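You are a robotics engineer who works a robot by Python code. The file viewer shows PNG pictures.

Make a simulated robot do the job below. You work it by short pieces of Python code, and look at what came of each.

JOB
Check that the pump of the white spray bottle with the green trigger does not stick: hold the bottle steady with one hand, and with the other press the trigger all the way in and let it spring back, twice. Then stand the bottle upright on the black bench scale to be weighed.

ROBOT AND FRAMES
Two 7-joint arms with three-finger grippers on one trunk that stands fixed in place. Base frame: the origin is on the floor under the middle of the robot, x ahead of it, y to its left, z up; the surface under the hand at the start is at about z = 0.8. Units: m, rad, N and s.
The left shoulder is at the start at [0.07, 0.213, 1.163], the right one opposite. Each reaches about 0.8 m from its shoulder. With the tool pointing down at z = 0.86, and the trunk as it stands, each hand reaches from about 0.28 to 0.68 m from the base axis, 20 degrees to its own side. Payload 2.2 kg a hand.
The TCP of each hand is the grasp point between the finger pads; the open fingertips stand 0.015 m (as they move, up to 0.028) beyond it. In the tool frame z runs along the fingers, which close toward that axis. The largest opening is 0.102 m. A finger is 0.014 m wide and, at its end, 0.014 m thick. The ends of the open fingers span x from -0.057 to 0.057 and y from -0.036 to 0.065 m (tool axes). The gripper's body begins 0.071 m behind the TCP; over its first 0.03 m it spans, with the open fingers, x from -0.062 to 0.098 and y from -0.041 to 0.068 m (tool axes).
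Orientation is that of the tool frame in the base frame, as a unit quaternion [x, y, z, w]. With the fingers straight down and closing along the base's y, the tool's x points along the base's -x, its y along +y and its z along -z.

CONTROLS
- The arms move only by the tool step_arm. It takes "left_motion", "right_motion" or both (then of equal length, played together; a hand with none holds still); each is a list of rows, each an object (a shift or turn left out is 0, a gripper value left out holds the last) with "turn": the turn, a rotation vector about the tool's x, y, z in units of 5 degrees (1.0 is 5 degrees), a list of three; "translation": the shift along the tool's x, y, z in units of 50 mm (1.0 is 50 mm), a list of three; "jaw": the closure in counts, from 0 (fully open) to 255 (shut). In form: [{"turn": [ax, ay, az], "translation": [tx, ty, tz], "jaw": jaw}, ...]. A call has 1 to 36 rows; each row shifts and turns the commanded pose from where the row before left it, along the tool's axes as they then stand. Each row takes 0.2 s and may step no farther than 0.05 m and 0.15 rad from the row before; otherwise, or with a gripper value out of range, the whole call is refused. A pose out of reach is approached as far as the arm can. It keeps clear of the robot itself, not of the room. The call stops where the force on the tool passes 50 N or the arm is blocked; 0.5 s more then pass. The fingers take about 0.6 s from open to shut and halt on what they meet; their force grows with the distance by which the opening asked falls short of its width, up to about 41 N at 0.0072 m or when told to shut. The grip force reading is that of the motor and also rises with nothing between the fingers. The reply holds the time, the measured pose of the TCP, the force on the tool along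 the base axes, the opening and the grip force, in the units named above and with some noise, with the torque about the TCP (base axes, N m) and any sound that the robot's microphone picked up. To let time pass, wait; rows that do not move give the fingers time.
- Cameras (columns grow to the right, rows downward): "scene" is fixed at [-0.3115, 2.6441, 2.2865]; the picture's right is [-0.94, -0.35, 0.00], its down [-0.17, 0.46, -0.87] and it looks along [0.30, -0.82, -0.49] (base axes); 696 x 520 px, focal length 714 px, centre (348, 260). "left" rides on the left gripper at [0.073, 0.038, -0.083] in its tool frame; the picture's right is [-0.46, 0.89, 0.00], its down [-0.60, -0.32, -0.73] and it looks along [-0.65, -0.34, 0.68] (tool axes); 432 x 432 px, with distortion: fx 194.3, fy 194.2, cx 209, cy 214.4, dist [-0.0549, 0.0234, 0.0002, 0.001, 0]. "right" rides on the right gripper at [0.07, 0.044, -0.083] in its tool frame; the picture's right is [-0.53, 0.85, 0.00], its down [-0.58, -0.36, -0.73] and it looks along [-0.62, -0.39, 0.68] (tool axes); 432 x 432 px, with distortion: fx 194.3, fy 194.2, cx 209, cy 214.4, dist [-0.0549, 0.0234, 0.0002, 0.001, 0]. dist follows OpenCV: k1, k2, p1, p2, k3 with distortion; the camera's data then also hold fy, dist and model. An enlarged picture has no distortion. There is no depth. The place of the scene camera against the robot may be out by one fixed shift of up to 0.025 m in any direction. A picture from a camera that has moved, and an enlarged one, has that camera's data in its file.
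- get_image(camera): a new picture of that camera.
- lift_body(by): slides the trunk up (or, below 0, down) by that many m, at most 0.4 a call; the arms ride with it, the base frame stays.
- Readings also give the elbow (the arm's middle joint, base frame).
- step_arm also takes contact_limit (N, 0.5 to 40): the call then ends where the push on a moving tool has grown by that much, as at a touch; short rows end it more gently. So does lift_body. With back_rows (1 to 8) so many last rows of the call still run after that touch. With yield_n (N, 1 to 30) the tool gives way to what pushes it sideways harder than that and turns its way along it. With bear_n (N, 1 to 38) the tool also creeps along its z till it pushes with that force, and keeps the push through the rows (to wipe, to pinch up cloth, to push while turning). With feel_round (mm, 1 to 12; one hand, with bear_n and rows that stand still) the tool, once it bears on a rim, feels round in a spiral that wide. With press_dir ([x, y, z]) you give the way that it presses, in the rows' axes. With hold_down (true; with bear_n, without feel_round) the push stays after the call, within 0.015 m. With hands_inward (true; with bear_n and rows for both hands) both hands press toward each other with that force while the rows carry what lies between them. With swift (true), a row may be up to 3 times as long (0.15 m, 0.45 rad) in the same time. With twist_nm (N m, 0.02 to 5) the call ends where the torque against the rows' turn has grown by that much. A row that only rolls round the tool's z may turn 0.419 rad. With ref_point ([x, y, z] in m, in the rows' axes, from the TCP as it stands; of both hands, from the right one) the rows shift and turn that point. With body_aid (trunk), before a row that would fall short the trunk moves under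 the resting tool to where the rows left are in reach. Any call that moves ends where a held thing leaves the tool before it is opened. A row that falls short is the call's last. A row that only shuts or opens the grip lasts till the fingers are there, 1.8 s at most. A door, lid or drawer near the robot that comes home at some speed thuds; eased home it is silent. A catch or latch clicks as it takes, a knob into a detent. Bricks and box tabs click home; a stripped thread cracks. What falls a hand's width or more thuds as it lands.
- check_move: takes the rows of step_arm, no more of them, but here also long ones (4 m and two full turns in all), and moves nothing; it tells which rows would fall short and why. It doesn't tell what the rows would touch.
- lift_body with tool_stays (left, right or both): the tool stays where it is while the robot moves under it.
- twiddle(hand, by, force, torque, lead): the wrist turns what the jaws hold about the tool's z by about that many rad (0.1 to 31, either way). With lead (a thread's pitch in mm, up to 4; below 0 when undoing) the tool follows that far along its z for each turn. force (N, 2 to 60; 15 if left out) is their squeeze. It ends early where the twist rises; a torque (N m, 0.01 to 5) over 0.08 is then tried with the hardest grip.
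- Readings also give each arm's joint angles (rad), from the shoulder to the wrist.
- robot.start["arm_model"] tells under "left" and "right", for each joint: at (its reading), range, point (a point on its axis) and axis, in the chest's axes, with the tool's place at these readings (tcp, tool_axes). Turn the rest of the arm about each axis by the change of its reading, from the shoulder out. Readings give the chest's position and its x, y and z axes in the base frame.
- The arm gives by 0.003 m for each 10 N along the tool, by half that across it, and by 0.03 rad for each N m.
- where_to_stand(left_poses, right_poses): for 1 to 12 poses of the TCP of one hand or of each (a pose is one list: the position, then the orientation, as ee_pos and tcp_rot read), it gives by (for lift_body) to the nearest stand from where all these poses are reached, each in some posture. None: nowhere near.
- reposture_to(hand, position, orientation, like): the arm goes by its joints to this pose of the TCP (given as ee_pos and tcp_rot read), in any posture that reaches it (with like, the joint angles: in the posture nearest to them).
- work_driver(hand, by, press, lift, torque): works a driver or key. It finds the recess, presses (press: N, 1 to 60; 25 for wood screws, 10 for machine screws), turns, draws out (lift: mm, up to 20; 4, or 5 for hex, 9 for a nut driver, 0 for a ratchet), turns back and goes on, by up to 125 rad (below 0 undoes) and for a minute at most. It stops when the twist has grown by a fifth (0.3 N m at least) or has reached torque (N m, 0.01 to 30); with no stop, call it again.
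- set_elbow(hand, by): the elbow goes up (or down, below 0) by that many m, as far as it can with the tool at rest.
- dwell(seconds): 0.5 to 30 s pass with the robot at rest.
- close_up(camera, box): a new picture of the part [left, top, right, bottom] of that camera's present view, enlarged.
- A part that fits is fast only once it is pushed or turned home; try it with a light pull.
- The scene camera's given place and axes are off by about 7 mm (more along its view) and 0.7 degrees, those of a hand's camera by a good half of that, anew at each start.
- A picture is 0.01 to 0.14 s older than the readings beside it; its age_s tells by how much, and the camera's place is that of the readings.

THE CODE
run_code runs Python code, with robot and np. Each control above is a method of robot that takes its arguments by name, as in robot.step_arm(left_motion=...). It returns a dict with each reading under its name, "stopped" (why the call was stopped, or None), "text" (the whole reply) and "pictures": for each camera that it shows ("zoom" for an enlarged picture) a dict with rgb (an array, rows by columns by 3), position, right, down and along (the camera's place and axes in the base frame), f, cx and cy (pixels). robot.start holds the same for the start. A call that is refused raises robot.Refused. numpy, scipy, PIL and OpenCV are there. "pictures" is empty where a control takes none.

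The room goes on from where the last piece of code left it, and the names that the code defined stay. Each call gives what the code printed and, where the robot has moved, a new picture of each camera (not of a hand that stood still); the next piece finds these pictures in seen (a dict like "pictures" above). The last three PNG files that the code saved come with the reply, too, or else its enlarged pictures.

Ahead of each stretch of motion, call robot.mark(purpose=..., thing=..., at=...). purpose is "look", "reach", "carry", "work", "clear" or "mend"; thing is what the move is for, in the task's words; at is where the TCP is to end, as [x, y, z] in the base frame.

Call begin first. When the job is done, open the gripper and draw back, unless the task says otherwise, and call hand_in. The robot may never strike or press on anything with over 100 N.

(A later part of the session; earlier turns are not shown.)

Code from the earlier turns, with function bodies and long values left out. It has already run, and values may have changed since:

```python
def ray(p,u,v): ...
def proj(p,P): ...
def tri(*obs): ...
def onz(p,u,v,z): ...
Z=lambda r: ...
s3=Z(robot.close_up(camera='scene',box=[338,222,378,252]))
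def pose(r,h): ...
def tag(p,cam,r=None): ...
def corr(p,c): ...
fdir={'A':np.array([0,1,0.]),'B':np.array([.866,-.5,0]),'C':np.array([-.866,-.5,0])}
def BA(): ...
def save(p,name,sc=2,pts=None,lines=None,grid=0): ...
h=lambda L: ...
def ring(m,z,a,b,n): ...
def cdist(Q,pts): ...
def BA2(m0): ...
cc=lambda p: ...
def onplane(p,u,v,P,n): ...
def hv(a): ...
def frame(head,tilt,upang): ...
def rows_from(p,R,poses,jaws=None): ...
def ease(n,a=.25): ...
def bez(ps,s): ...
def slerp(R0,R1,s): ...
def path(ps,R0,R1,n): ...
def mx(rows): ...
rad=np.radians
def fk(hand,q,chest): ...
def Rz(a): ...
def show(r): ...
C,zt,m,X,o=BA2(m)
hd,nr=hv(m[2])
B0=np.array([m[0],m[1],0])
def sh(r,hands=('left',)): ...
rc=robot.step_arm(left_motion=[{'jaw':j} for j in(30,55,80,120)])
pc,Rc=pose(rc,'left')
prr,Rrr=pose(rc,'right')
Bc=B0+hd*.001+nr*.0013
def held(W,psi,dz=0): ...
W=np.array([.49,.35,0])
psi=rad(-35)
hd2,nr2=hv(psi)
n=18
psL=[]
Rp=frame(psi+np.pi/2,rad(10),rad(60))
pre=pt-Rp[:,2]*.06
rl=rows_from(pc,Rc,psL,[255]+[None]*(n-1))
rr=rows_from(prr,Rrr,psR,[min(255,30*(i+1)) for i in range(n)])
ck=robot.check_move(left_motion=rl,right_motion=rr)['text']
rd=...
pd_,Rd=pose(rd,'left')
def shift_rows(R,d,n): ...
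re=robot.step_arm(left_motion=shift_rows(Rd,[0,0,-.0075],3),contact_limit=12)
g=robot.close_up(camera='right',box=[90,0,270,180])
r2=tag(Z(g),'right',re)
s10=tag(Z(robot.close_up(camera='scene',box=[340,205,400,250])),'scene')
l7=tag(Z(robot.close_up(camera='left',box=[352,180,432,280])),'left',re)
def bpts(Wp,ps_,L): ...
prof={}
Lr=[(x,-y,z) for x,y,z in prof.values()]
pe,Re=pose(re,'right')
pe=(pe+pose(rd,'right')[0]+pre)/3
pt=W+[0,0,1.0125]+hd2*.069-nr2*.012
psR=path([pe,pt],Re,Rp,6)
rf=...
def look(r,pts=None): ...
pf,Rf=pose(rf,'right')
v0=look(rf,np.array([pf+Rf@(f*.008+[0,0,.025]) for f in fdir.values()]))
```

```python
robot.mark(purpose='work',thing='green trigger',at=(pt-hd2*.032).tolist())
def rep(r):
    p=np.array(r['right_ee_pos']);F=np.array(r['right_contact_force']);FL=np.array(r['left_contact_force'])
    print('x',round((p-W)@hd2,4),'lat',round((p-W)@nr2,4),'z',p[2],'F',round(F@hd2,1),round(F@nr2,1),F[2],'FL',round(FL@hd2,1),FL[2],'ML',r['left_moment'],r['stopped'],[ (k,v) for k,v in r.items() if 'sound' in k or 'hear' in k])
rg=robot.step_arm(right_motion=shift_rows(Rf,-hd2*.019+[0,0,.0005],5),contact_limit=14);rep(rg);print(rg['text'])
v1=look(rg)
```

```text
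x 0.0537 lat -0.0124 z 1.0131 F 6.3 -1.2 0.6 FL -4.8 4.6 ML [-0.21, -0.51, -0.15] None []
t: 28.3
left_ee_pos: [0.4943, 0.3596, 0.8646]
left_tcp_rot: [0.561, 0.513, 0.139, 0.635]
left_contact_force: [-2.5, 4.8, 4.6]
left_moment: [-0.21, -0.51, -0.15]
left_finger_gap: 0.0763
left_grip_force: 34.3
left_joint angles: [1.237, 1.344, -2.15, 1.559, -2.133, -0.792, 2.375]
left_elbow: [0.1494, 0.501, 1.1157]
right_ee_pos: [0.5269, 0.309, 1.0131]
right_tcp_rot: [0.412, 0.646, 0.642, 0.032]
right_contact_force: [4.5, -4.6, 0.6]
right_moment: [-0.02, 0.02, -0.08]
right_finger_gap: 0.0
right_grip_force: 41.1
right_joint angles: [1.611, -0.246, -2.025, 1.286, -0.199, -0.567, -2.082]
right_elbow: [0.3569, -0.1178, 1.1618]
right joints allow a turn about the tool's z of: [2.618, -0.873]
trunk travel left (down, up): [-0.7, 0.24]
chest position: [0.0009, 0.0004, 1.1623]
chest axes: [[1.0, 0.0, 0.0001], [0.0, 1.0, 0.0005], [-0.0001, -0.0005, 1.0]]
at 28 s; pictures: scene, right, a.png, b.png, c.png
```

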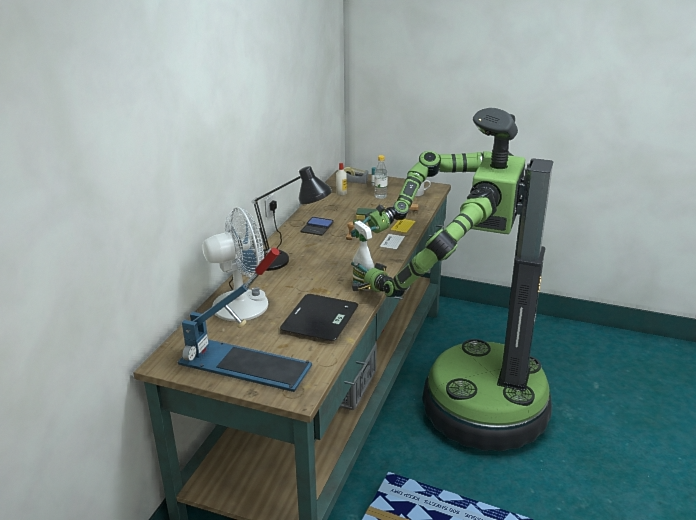

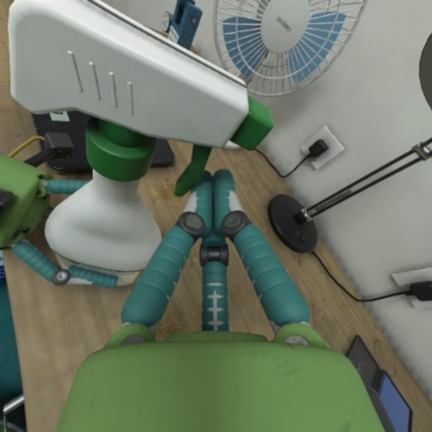

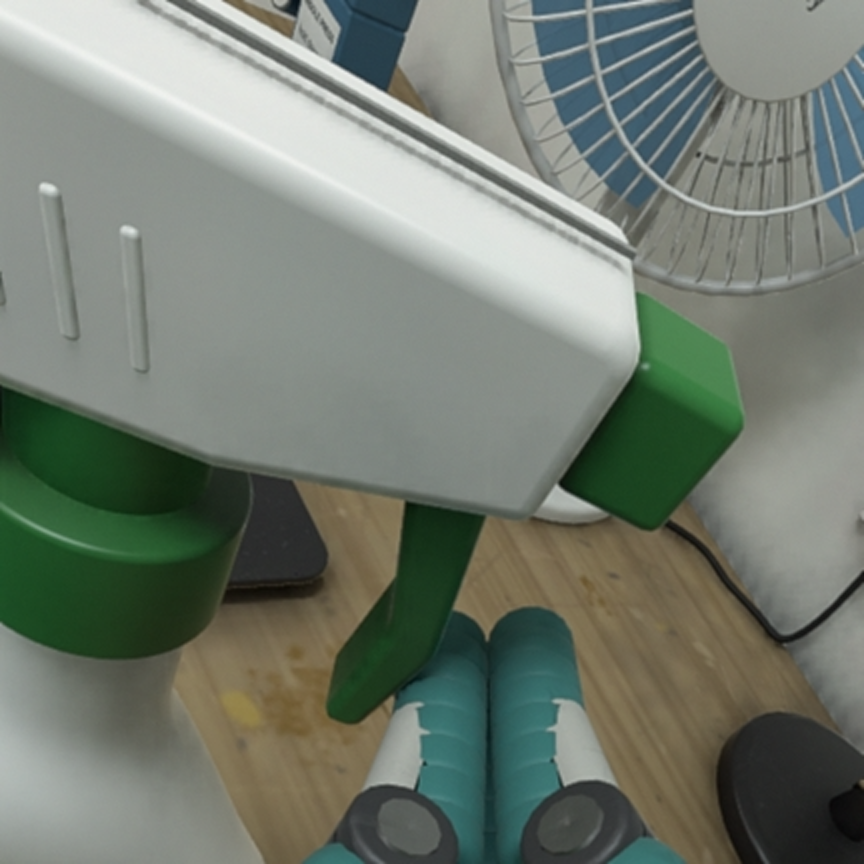

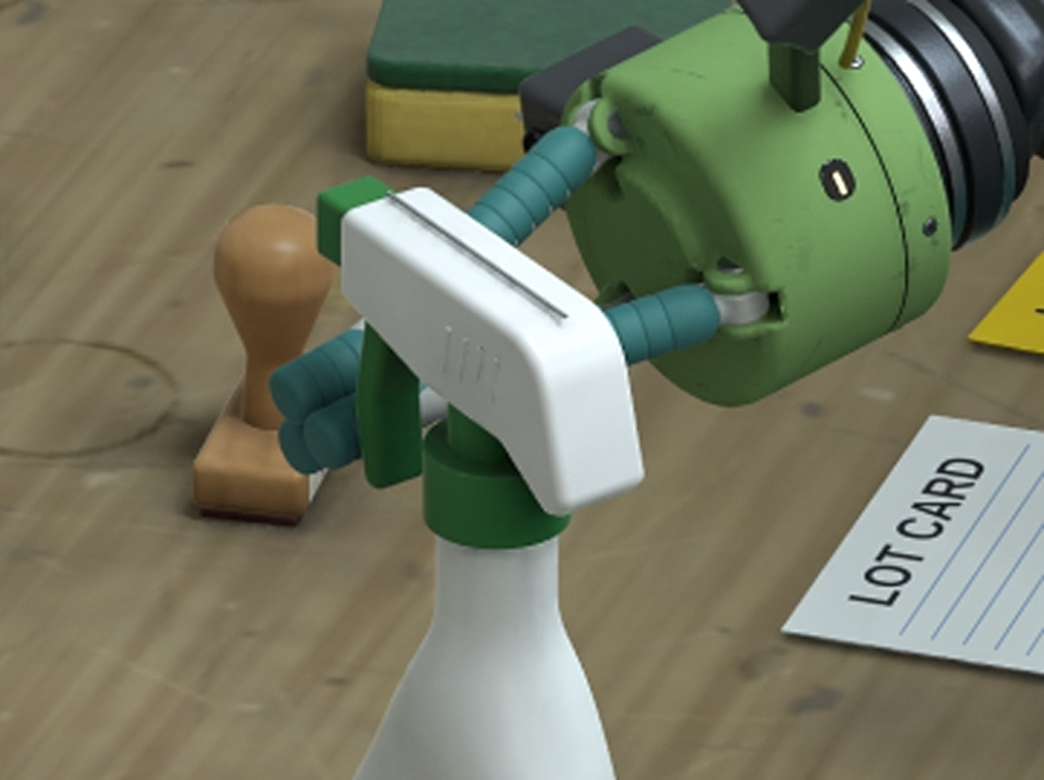

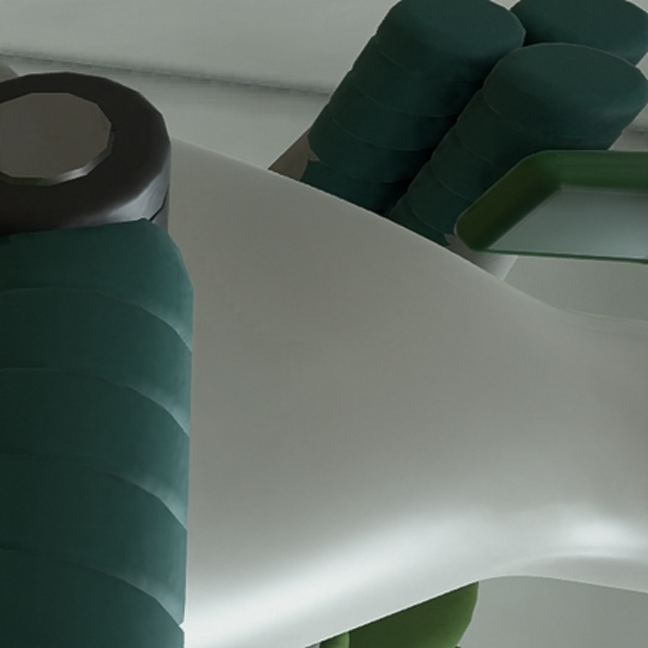

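```python
ref=v0[2]
def travel(c):
    im=c['rgb'].astype(int);gm=(im[...,1]>im[...,2]*1.35)&(im[...,1]>im[...,0]*1.05)&(im[...,1]>25)
    gm[330:]=0;gm[:,:200]=0
    out=[]
    for col in (400,420):
        ys=np.nonzero(gm[:,col])[0]
        if len(ys):
            P=onplane(ref,col,ys.min(),W+nr2*.007,nr2);Q=onplane(ref,col,ys.max(),W-nr2*.007,nr2)
            out.append((round((P-W)@hd2,4),round(P[2],4),round((Q-W)@hd2,4),round(Q[2],4)))
    return np.array(out)
print(travel(v0[2]),travel(v1[2]))
rh=robot.step_arm(right_motion=shift_rows(Rf,-hd2*.016+[0,0,.001],4),contact_limit=10);rep(rh)
v2=look(rh);print(travel(v2[2]))
```

```text
[[0.0488 1.0123 0.0458 1.0219]
 [0.0494 1.016  0.0458 1.0254]] [[0.0459 1.0108 0.059  1.0291]
 [0.0468 1.0146 0.0596 1.0332]]
x 0.0419 lat -0.0123 z 1.0123 F 9.5 0.3 0.2 FL -5.9 4.9 ML [-0.64, -0.86, -0.12] None [('heard', 'click')]
[[0.0336 1.004  0.0401 1.0188]
 [0.0358 1.0084 0.0448 1.0249]]
at 30 s; pictures: scene, right, a.png, b.png, c.png
```

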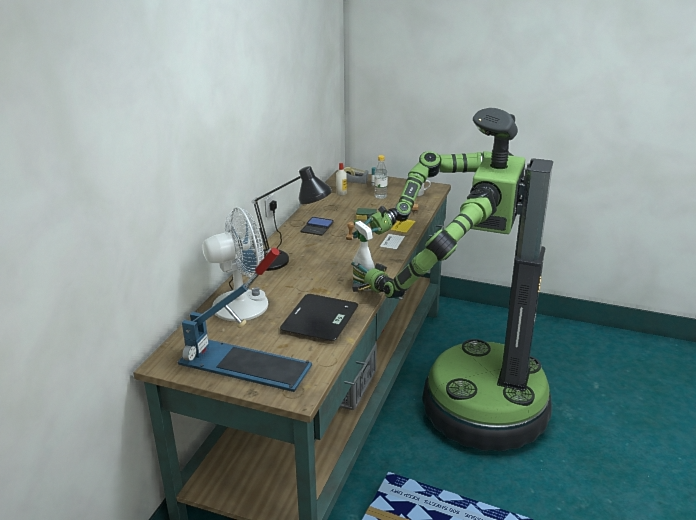

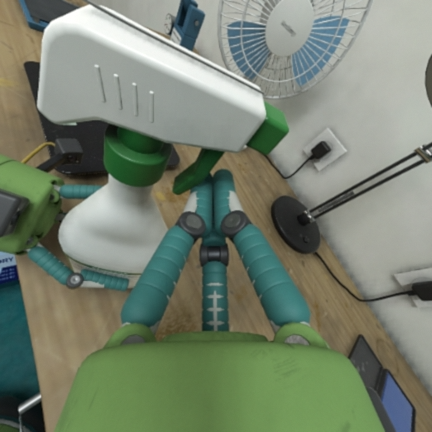

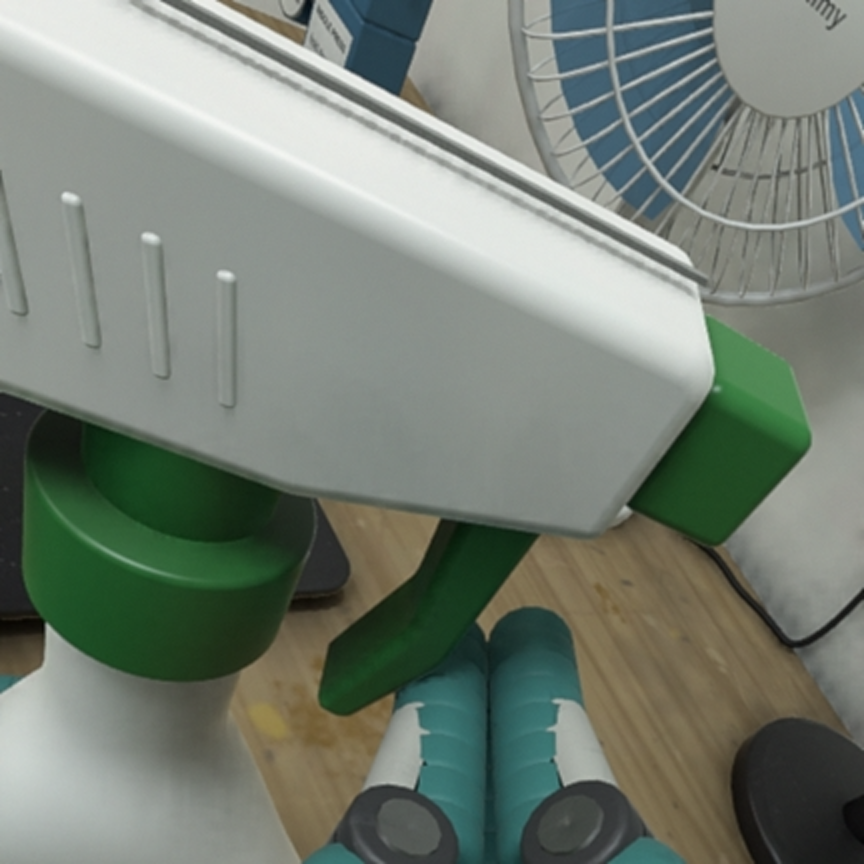

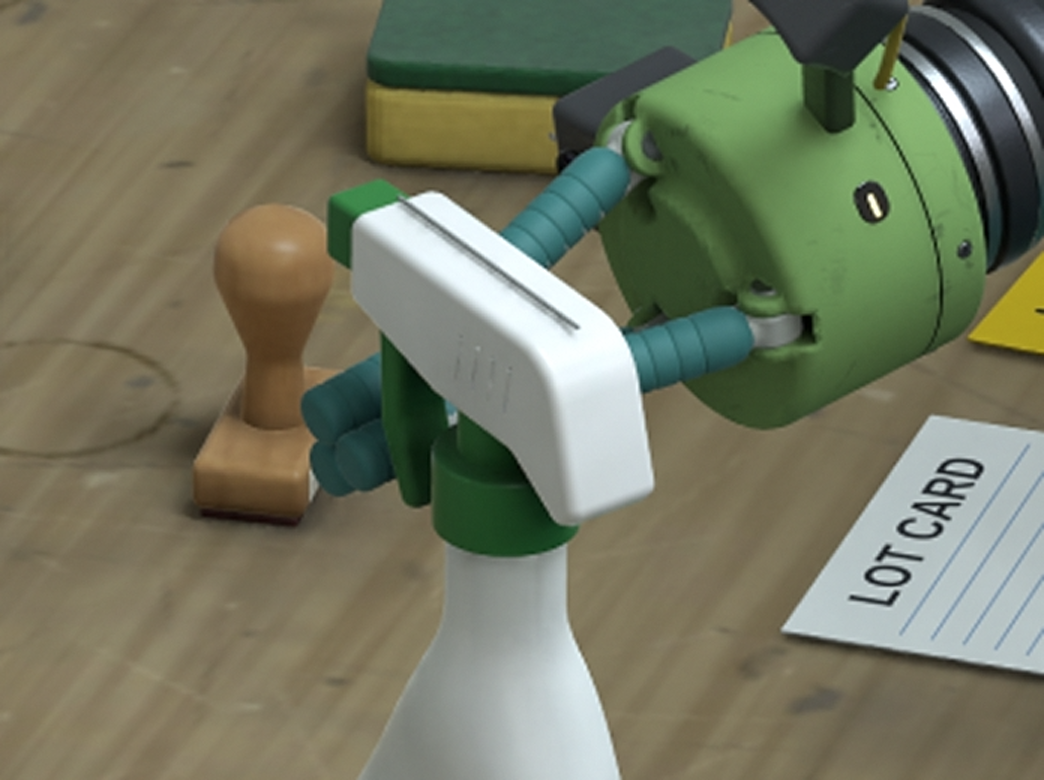

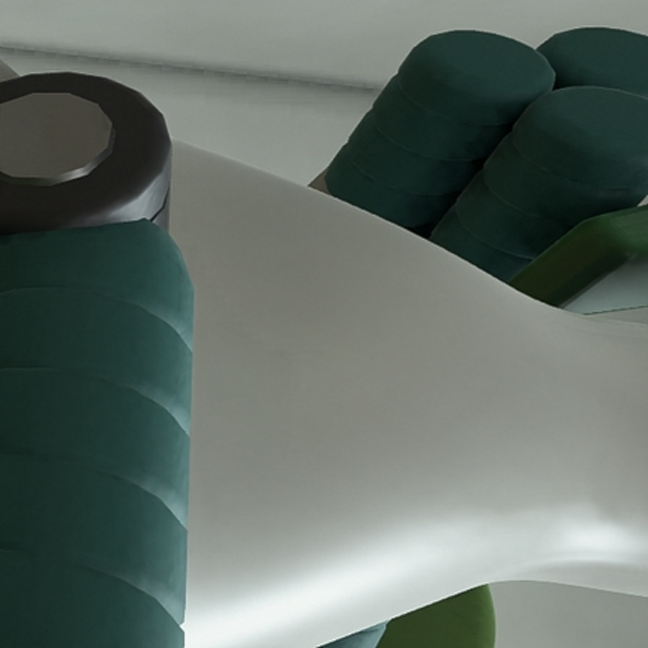

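```python
ri=robot.step_arm(right_motion=shift_rows(Rf,-hd2*.006+[0,0,.0007],3),contact_limit=5);rep(ri)
v3=look(ri);print(travel(v3[2]))
```

```text
x 0.0371 lat -0.0115 z 1.0129 F 10.4 -0.7 -0.5 FL -9.2 5.9 ML [-0.85, -1.08, -0.16] None []
[[0.0278 1.0009 0.034  1.0154]
 [0.0307 1.0056 0.0403 1.0224]]
at 31 s; pictures: scene, right, a.png, b.png, c.png
```

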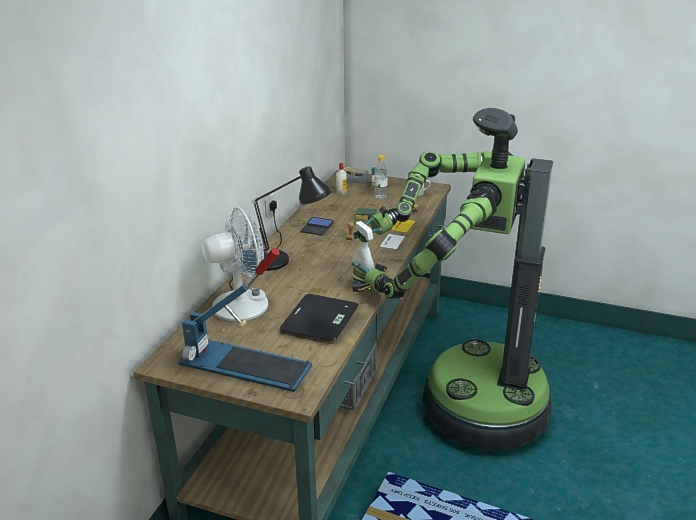

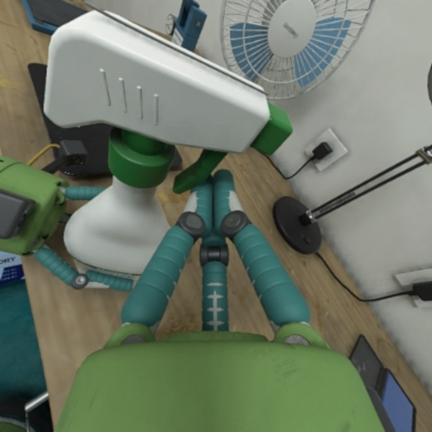

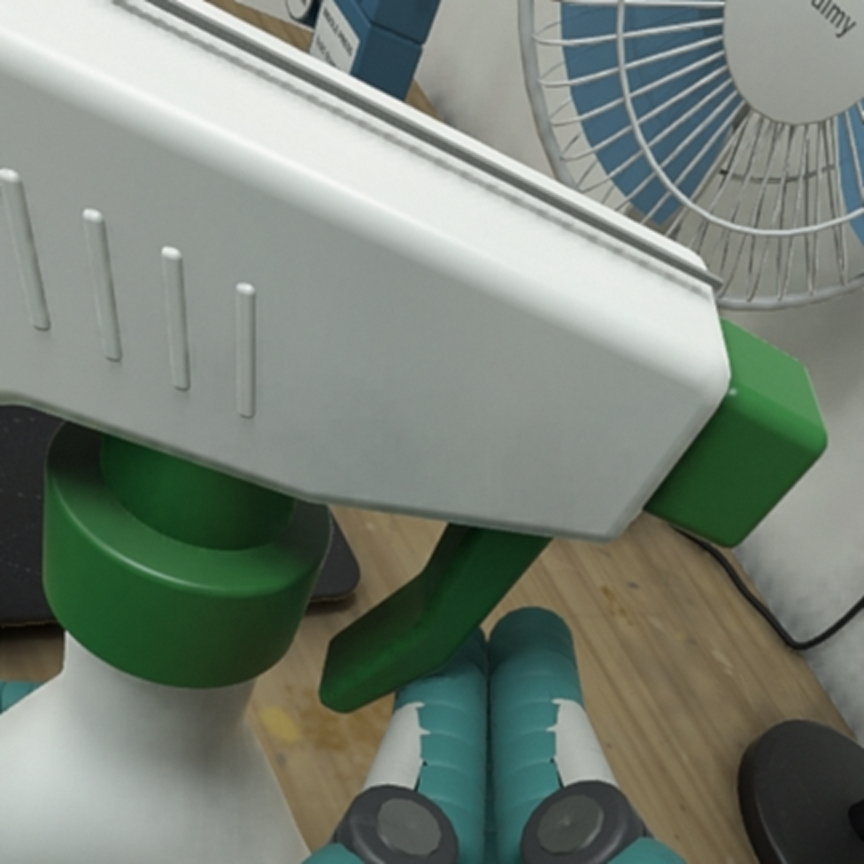

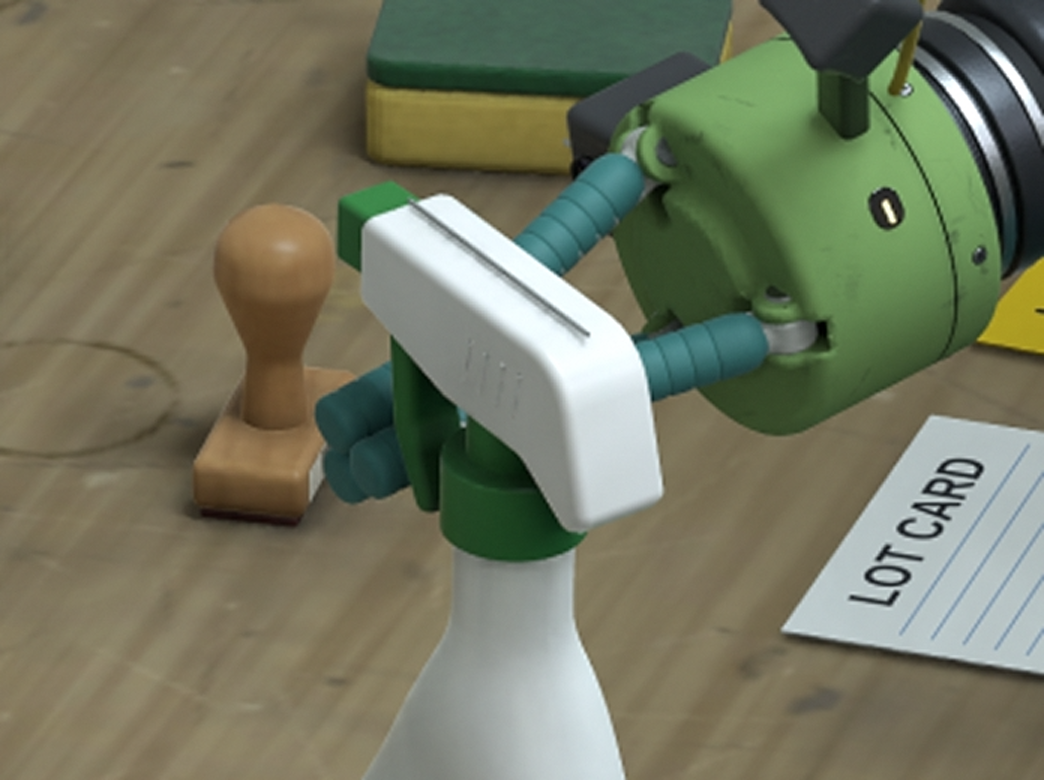

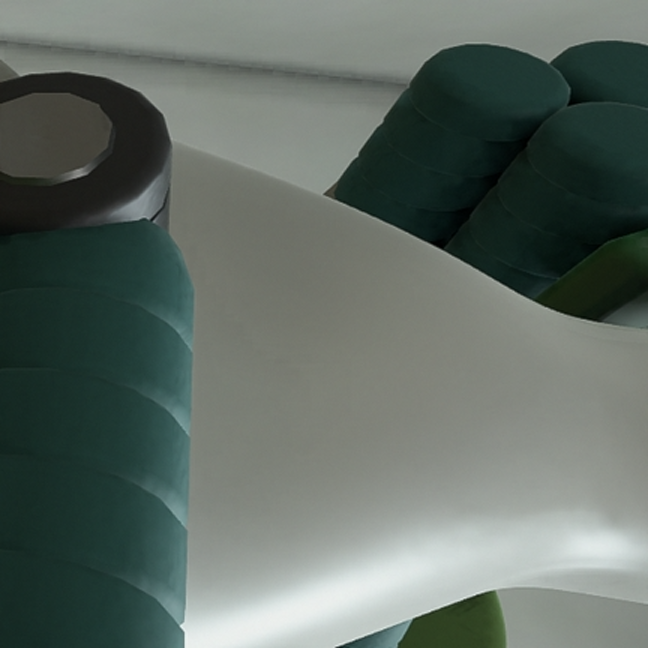

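```python
def trig(a,ribT,ribB,noz,tip,knee):
    f=lambda uv,l:(lambda P:np.array([(P-W)@hd2,P[2]]))(onplane(a,*h(uv),W+nr2*l,nr2))
    A,N=f(ribB,-.0125),f(noz,-.008);T,K=f(tip,-.007),f(knee,-.007)
    ang=np.arctan2(*(N-A)[::-1]);return A,ang,T,K,np.linalg.norm(N-A)
D=[trig(v0[0],(13,161),(39,314),(568,323),(305,703),(388,628)),trig(v1[0],(130,231),(141,369),(646,367),(346,719),(435,650)),trig(v2[0],(227,275),(227,404),(717,389),(338,712),(443,657)),trig(v3[0],(246,288),(244,414),(733,391),(338,708),(447,660))]
def pr_(d):
    a=d[1]-D[0][1];M=np.array([[np.cos(a),np.sin(a)],[-np.sin(a),np.cos(a)]])
    print('head shift',d[0]-D[0][0],'tilt',round(np.degrees(a),1),'tip',M@(d[2]-d[0])+D[0][0],'knee',M@(d[3]-d[0])+D[0][0],round(d[4],4))
for d in D:pr_(d)
rj=robot.step_arm(right_motion=shift_rows(Rf,-hd2*.006+[0,0,.0007],3),contact_limit=5);rep(rj)
v4=look(rj)
```

```text
head shift [0. 0.] tilt 0.0 tip [0.0427 1.0064] knee [0.0472 1.0265] 0.0446
head shift [-0.0043  0.0012] tilt 0.9 tip [0.0398 1.0061] knee [0.0451 1.0259] 0.0444
head shift [-0.011   0.0023] tilt 2.2 tip [0.0296 1.0062] knee [0.0382 1.024 ] 0.0437
head shift [-0.0149  0.003 ] tilt 3.3 tip [0.0271 1.0066] knee [0.0371 1.0233] 0.0441
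x 0.0323 lat -0.0117 z 1.0149 F 13.1 0.6 -3.4 FL -12.1 7.8 ML [-0.79, -1.21, -0.23] None []
at 32 s; pictures: scene, right, a.png, b.png, c.png
```

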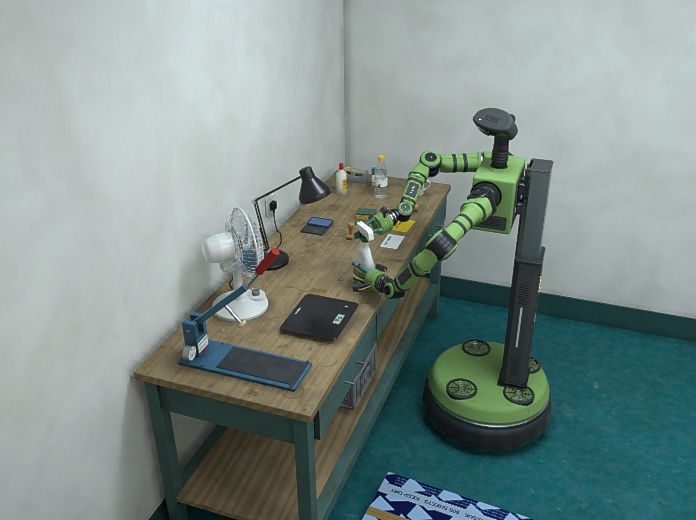

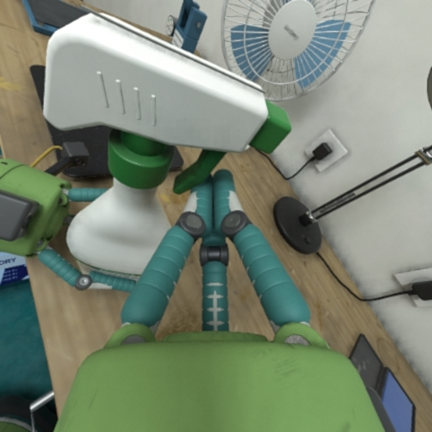

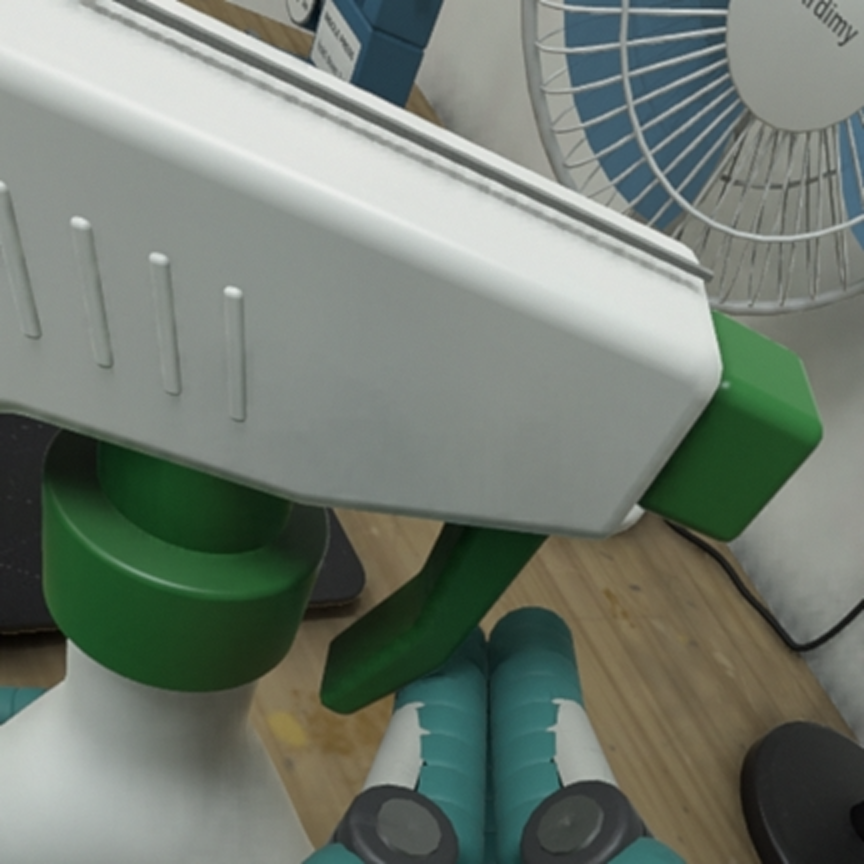

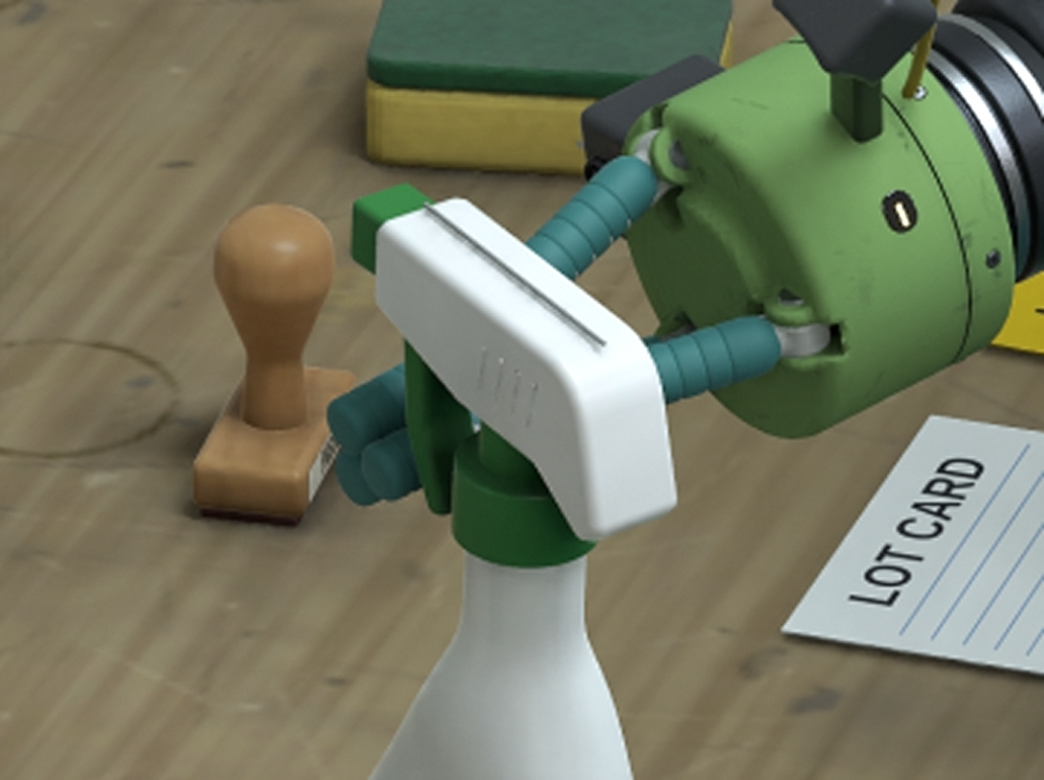

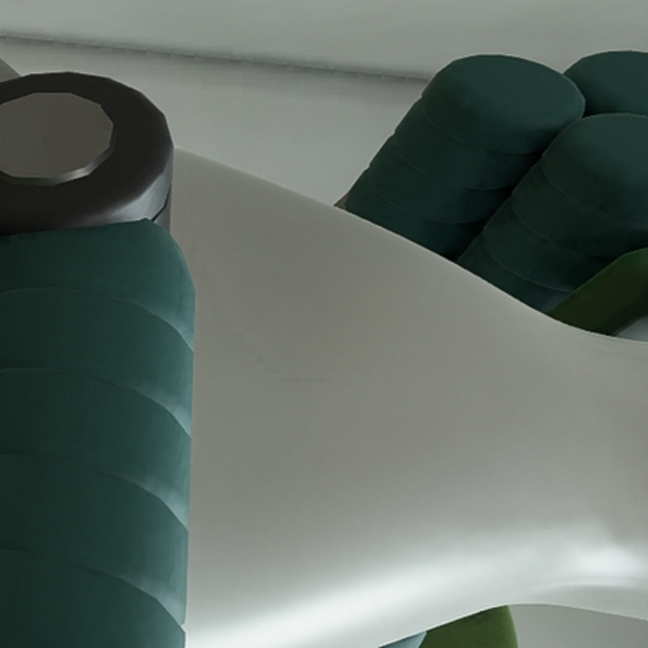

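```python
D.append(trig(v4[0],(233,292),(237,417),(725,384),(339,709),(445,659)));pr_(D[-1])
def eased(R,d,n):
    s=np.diff(np.r_[0,ease(n)]);return [{'translation':(R.T@np.array(d)*k/.05).tolist()} for k in s]
robot.mark(purpose='work',thing='green trigger',at=(pt-hd2*.004).tolist())
rk=robot.step_arm(right_motion=eased(Rf,hd2*.043-[0,0,.0029],6));rep(rk);sh(rk)
v5=look(rk)
```

```text
head shift [-0.02    0.0026] tilt 4.4 tip [0.027  1.0067] knee [0.0367 1.0233] 0.0439
x 0.0644 lat -0.012 z 1.0117 F -0.1 -0.4 -0.2 FL -1.9 6.4 ML [0.46, 0.42, -0.04] None []
t 33.7 stopped None chest [0.0001, 0.0005, 1.1623]
  left_ee_pos [0.4945, 0.3585, 0.8654]
  left_tcp_rot [0.57, 0.518, 0.137, 0.623]
  left_contact_force [-1.1, 1.7, 6.4]
  left_moment [0.46, 0.42, -0.04]
  left_finger_gap 0.0763
  left_grip_force 35.0
  left_joint angles [1.262, 1.354, -2.154, 1.574, -2.157, -0.744, 2.396]
  left_elbow [0.1474, 0.506, 1.1193]
at 34 s; pictures: scene, right, left, a.png, b.png, c.png
```

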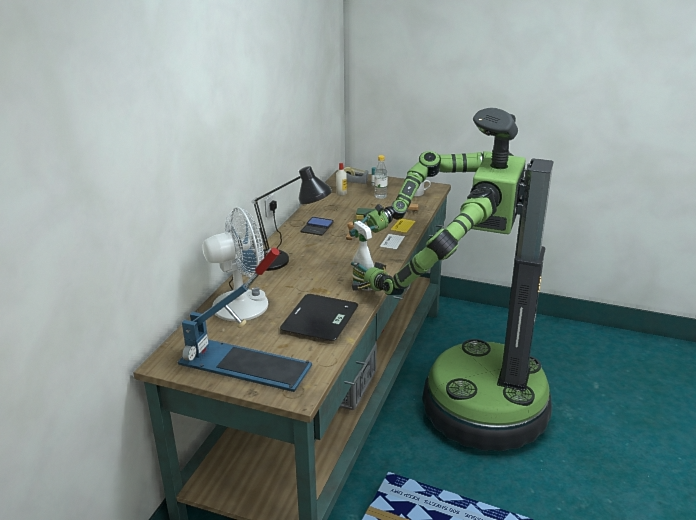

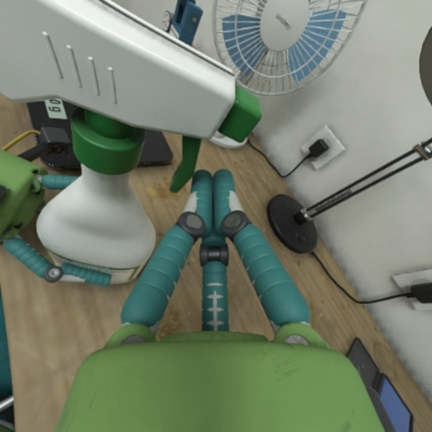

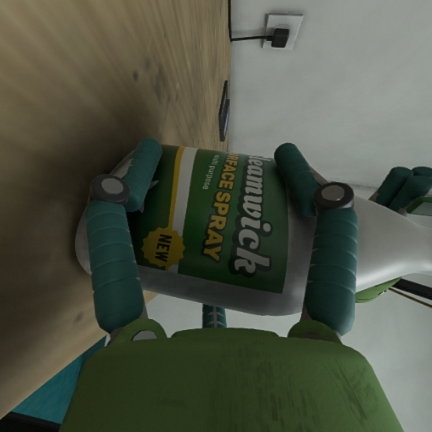

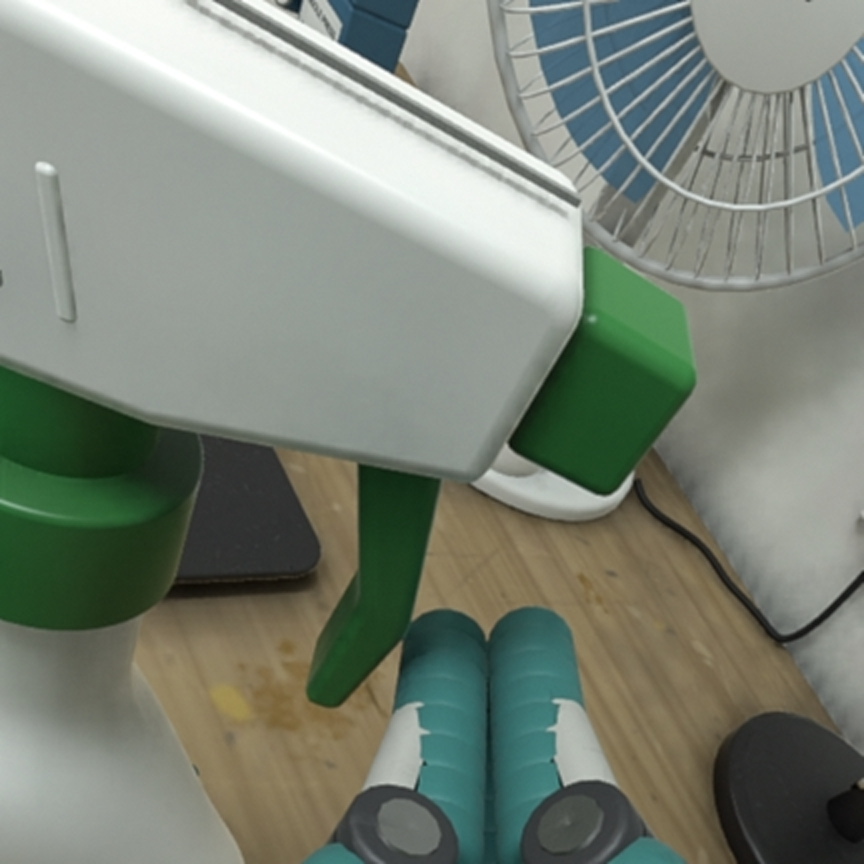

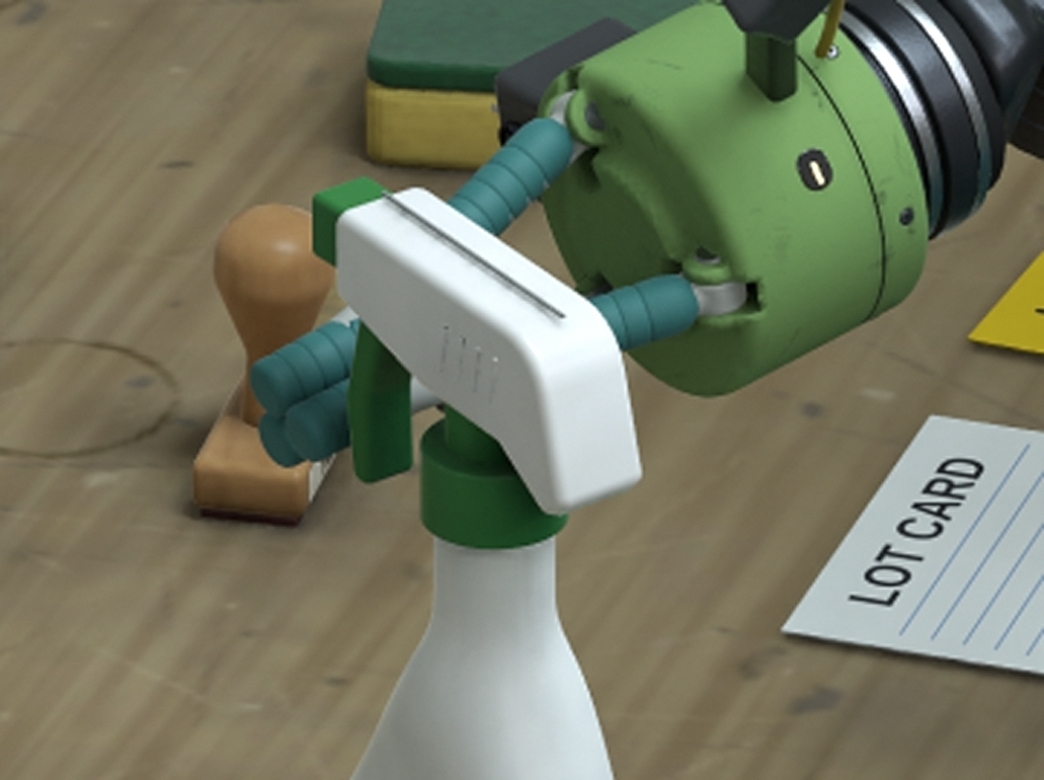

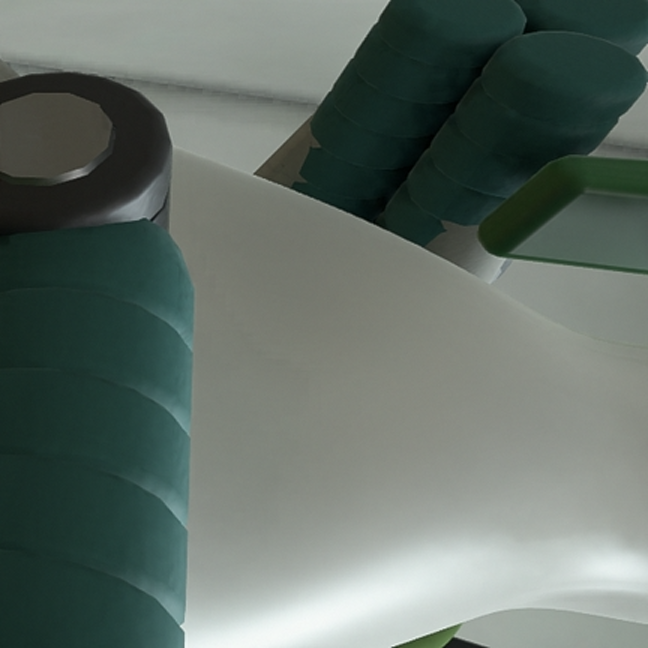

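```python
D.append(trig(v5[0],(46,167),(67,318),(593,318),(326,703),(408,630)));pr_(D[-1])
robot.mark(purpose='work',thing='green trigger',at=(pt-hd2*.036).tolist())
rm=robot.step_arm(right_motion=shift_rows(Rf,-hd2*.042+[0,0,.0025],9),contact_limit=16);rep(rm)
v6=look(rm)
```

```text
head shift [-0.0039  0.0019] tilt 1.0 tip [0.0424 1.0067] knee [0.047  1.0261] 0.0445
x 0.0322 lat -0.0114 z 1.0141 F 12.5 -1.4 -0.5 FL -11.6 6.3 ML [-0.87, -1.09, -0.2] None [('heard', 'click')]
at 36 s; pictures: scene, right, left, a.png, b.png, c.png
```

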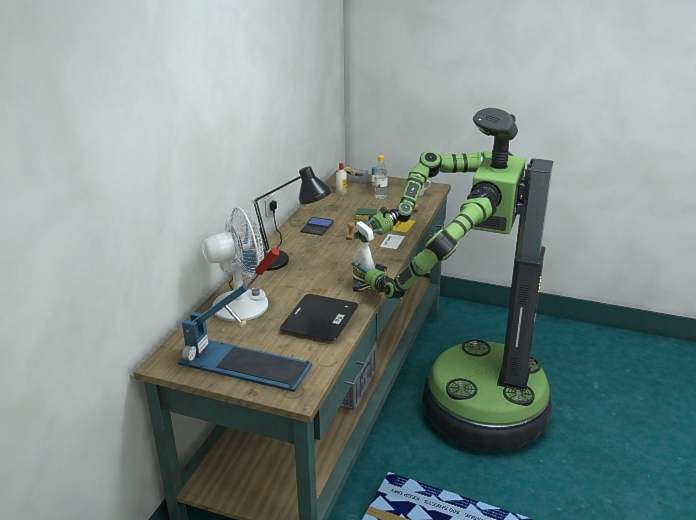

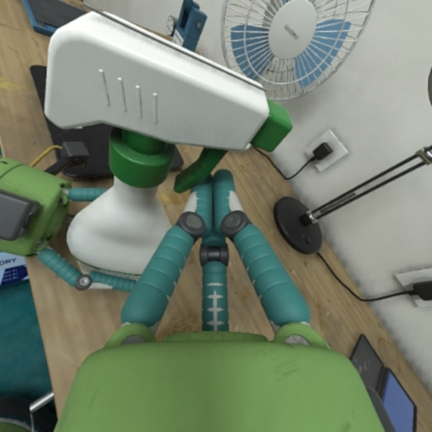

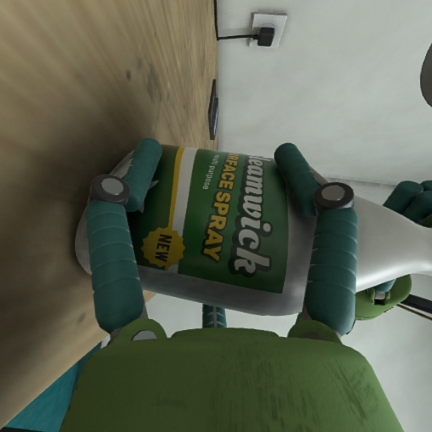

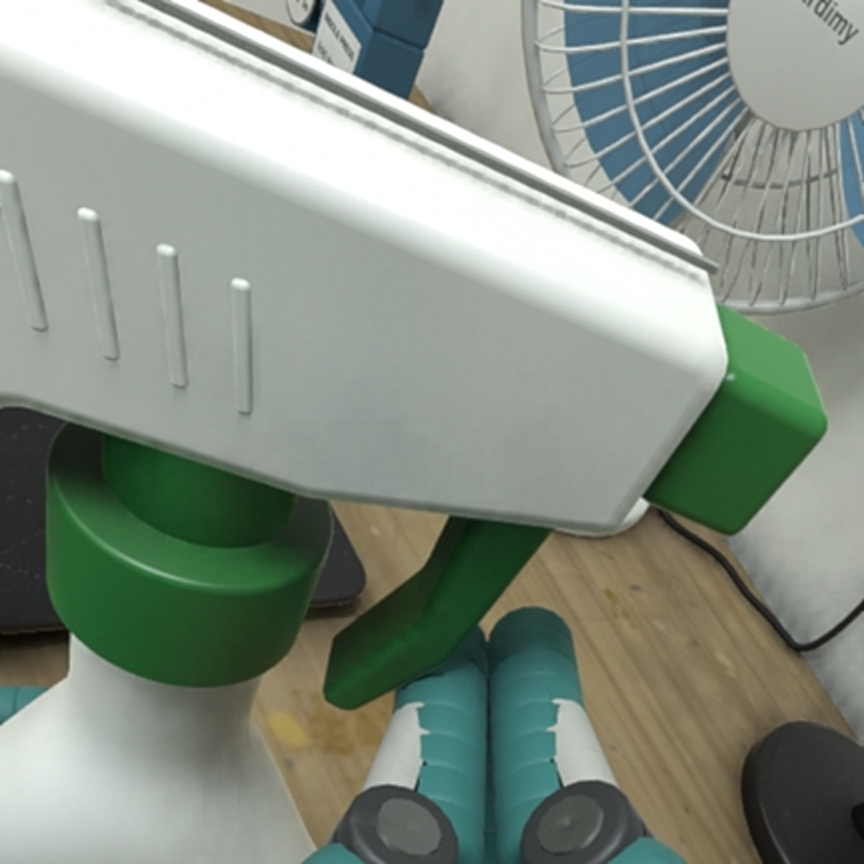

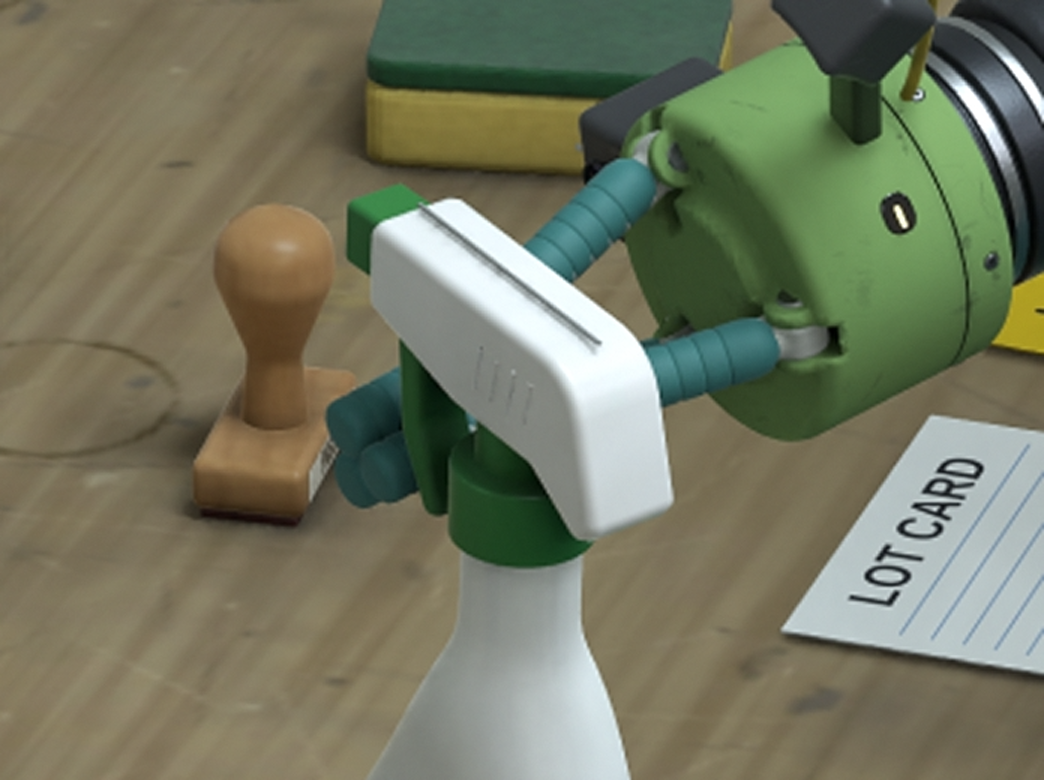

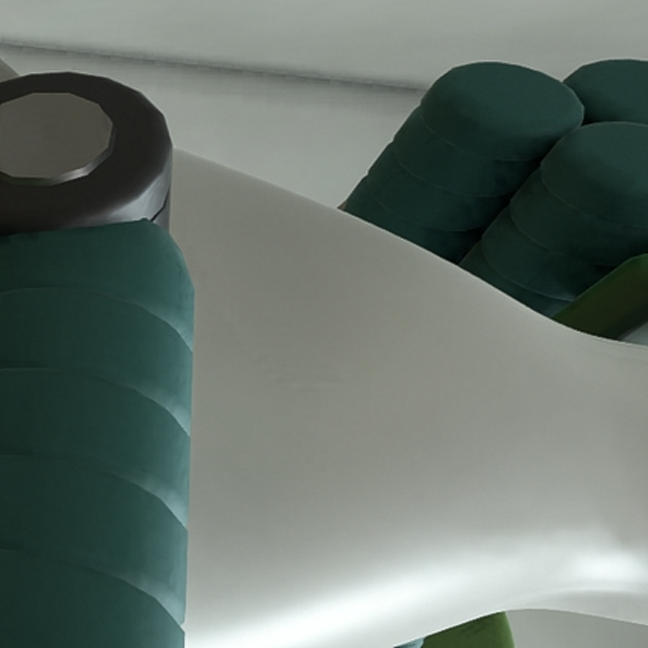

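```python
D.append(trig(v6[0],(241,284),(244,410),(731,376),(342,705),(448,654)));pr_(D[-1])
d=D[-1];a=d[1]-D[0][1];tipx=(np.array([np.cos(a),np.sin(a)])@(d[2]-d[0]))+D[0][0][0]
if tipx<.0278:
    robot.mark(purpose='work',thing='green trigger',at=(pt-hd2*.001).tolist())
    rn=robot.step_arm(right_motion=eased(Rf,hd2*.045-[0,0,.002],6));rep(rn)
    v7=look(rn)
    pn,Rn=pose(rn,'right');dd=-Rn[:,2]*.13+[0,0,.01]
    rows=eased(Rn,dd,8)
    for r_,j in zip(rows[4:],(190,120,50,0)): r_['jaw']=j
    robot.mark(purpose='clear',thing='green trigger',at=(pn+dd).tolist())
    ro=robot.step_arm(right_motion=rows);sh(ro,('left','right'))
```

```text
head shift [-0.0195  0.0037] tilt 4.3 tip [0.0266 1.0069] knee [0.0362 1.0234] 0.0434
x 0.0666 lat -0.0118 z 1.0106 F 0.6 0.0 0.6 FL -0.6 5.0 ML [0.43, 0.33, -0.08] None []
t 39.8 stopped None chest [0.0002, 0.0006, 1.1626]
  left_ee_pos [0.4945, 0.3589, 0.8642]
  left_tcp_rot [0.569, 0.518, 0.139, 0.623]
  left_contact_force [-0.3, 1.4, 5.9]
  left_moment [0.46, 0.41, -0.05]
  left_finger_gap 0.0763
  left_grip_force 34.2
  left_joint angles [1.26, 1.354, -2.154, 1.574, -2.155, -0.744, 2.395]
  left_elbow [0.1481, 0.502, 1.1205]
  right_ee_pos [0.465, 0.1963, 1.0443]
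  right_tcp_rot [0.409, 0.646, 0.644, 0.028]
  right_contact_force [-0.4, -0.6, -1.2]
  right_moment [-0.01, 0.0, 0.01]
  right_finger_gap 0.0997
  right_grip_force 0.1
  right_joint angles [1.758, 0.122, -2.028, 1.953, -0.188, -0.827, -2.136]
  right_elbow [0.3683, -0.2241, 1.2029]
  right joints allow a turn about the tool's z of [4.014, -1.571]
at 40 s; pictures: scene, right, left, a.png, b.png, c.png
```

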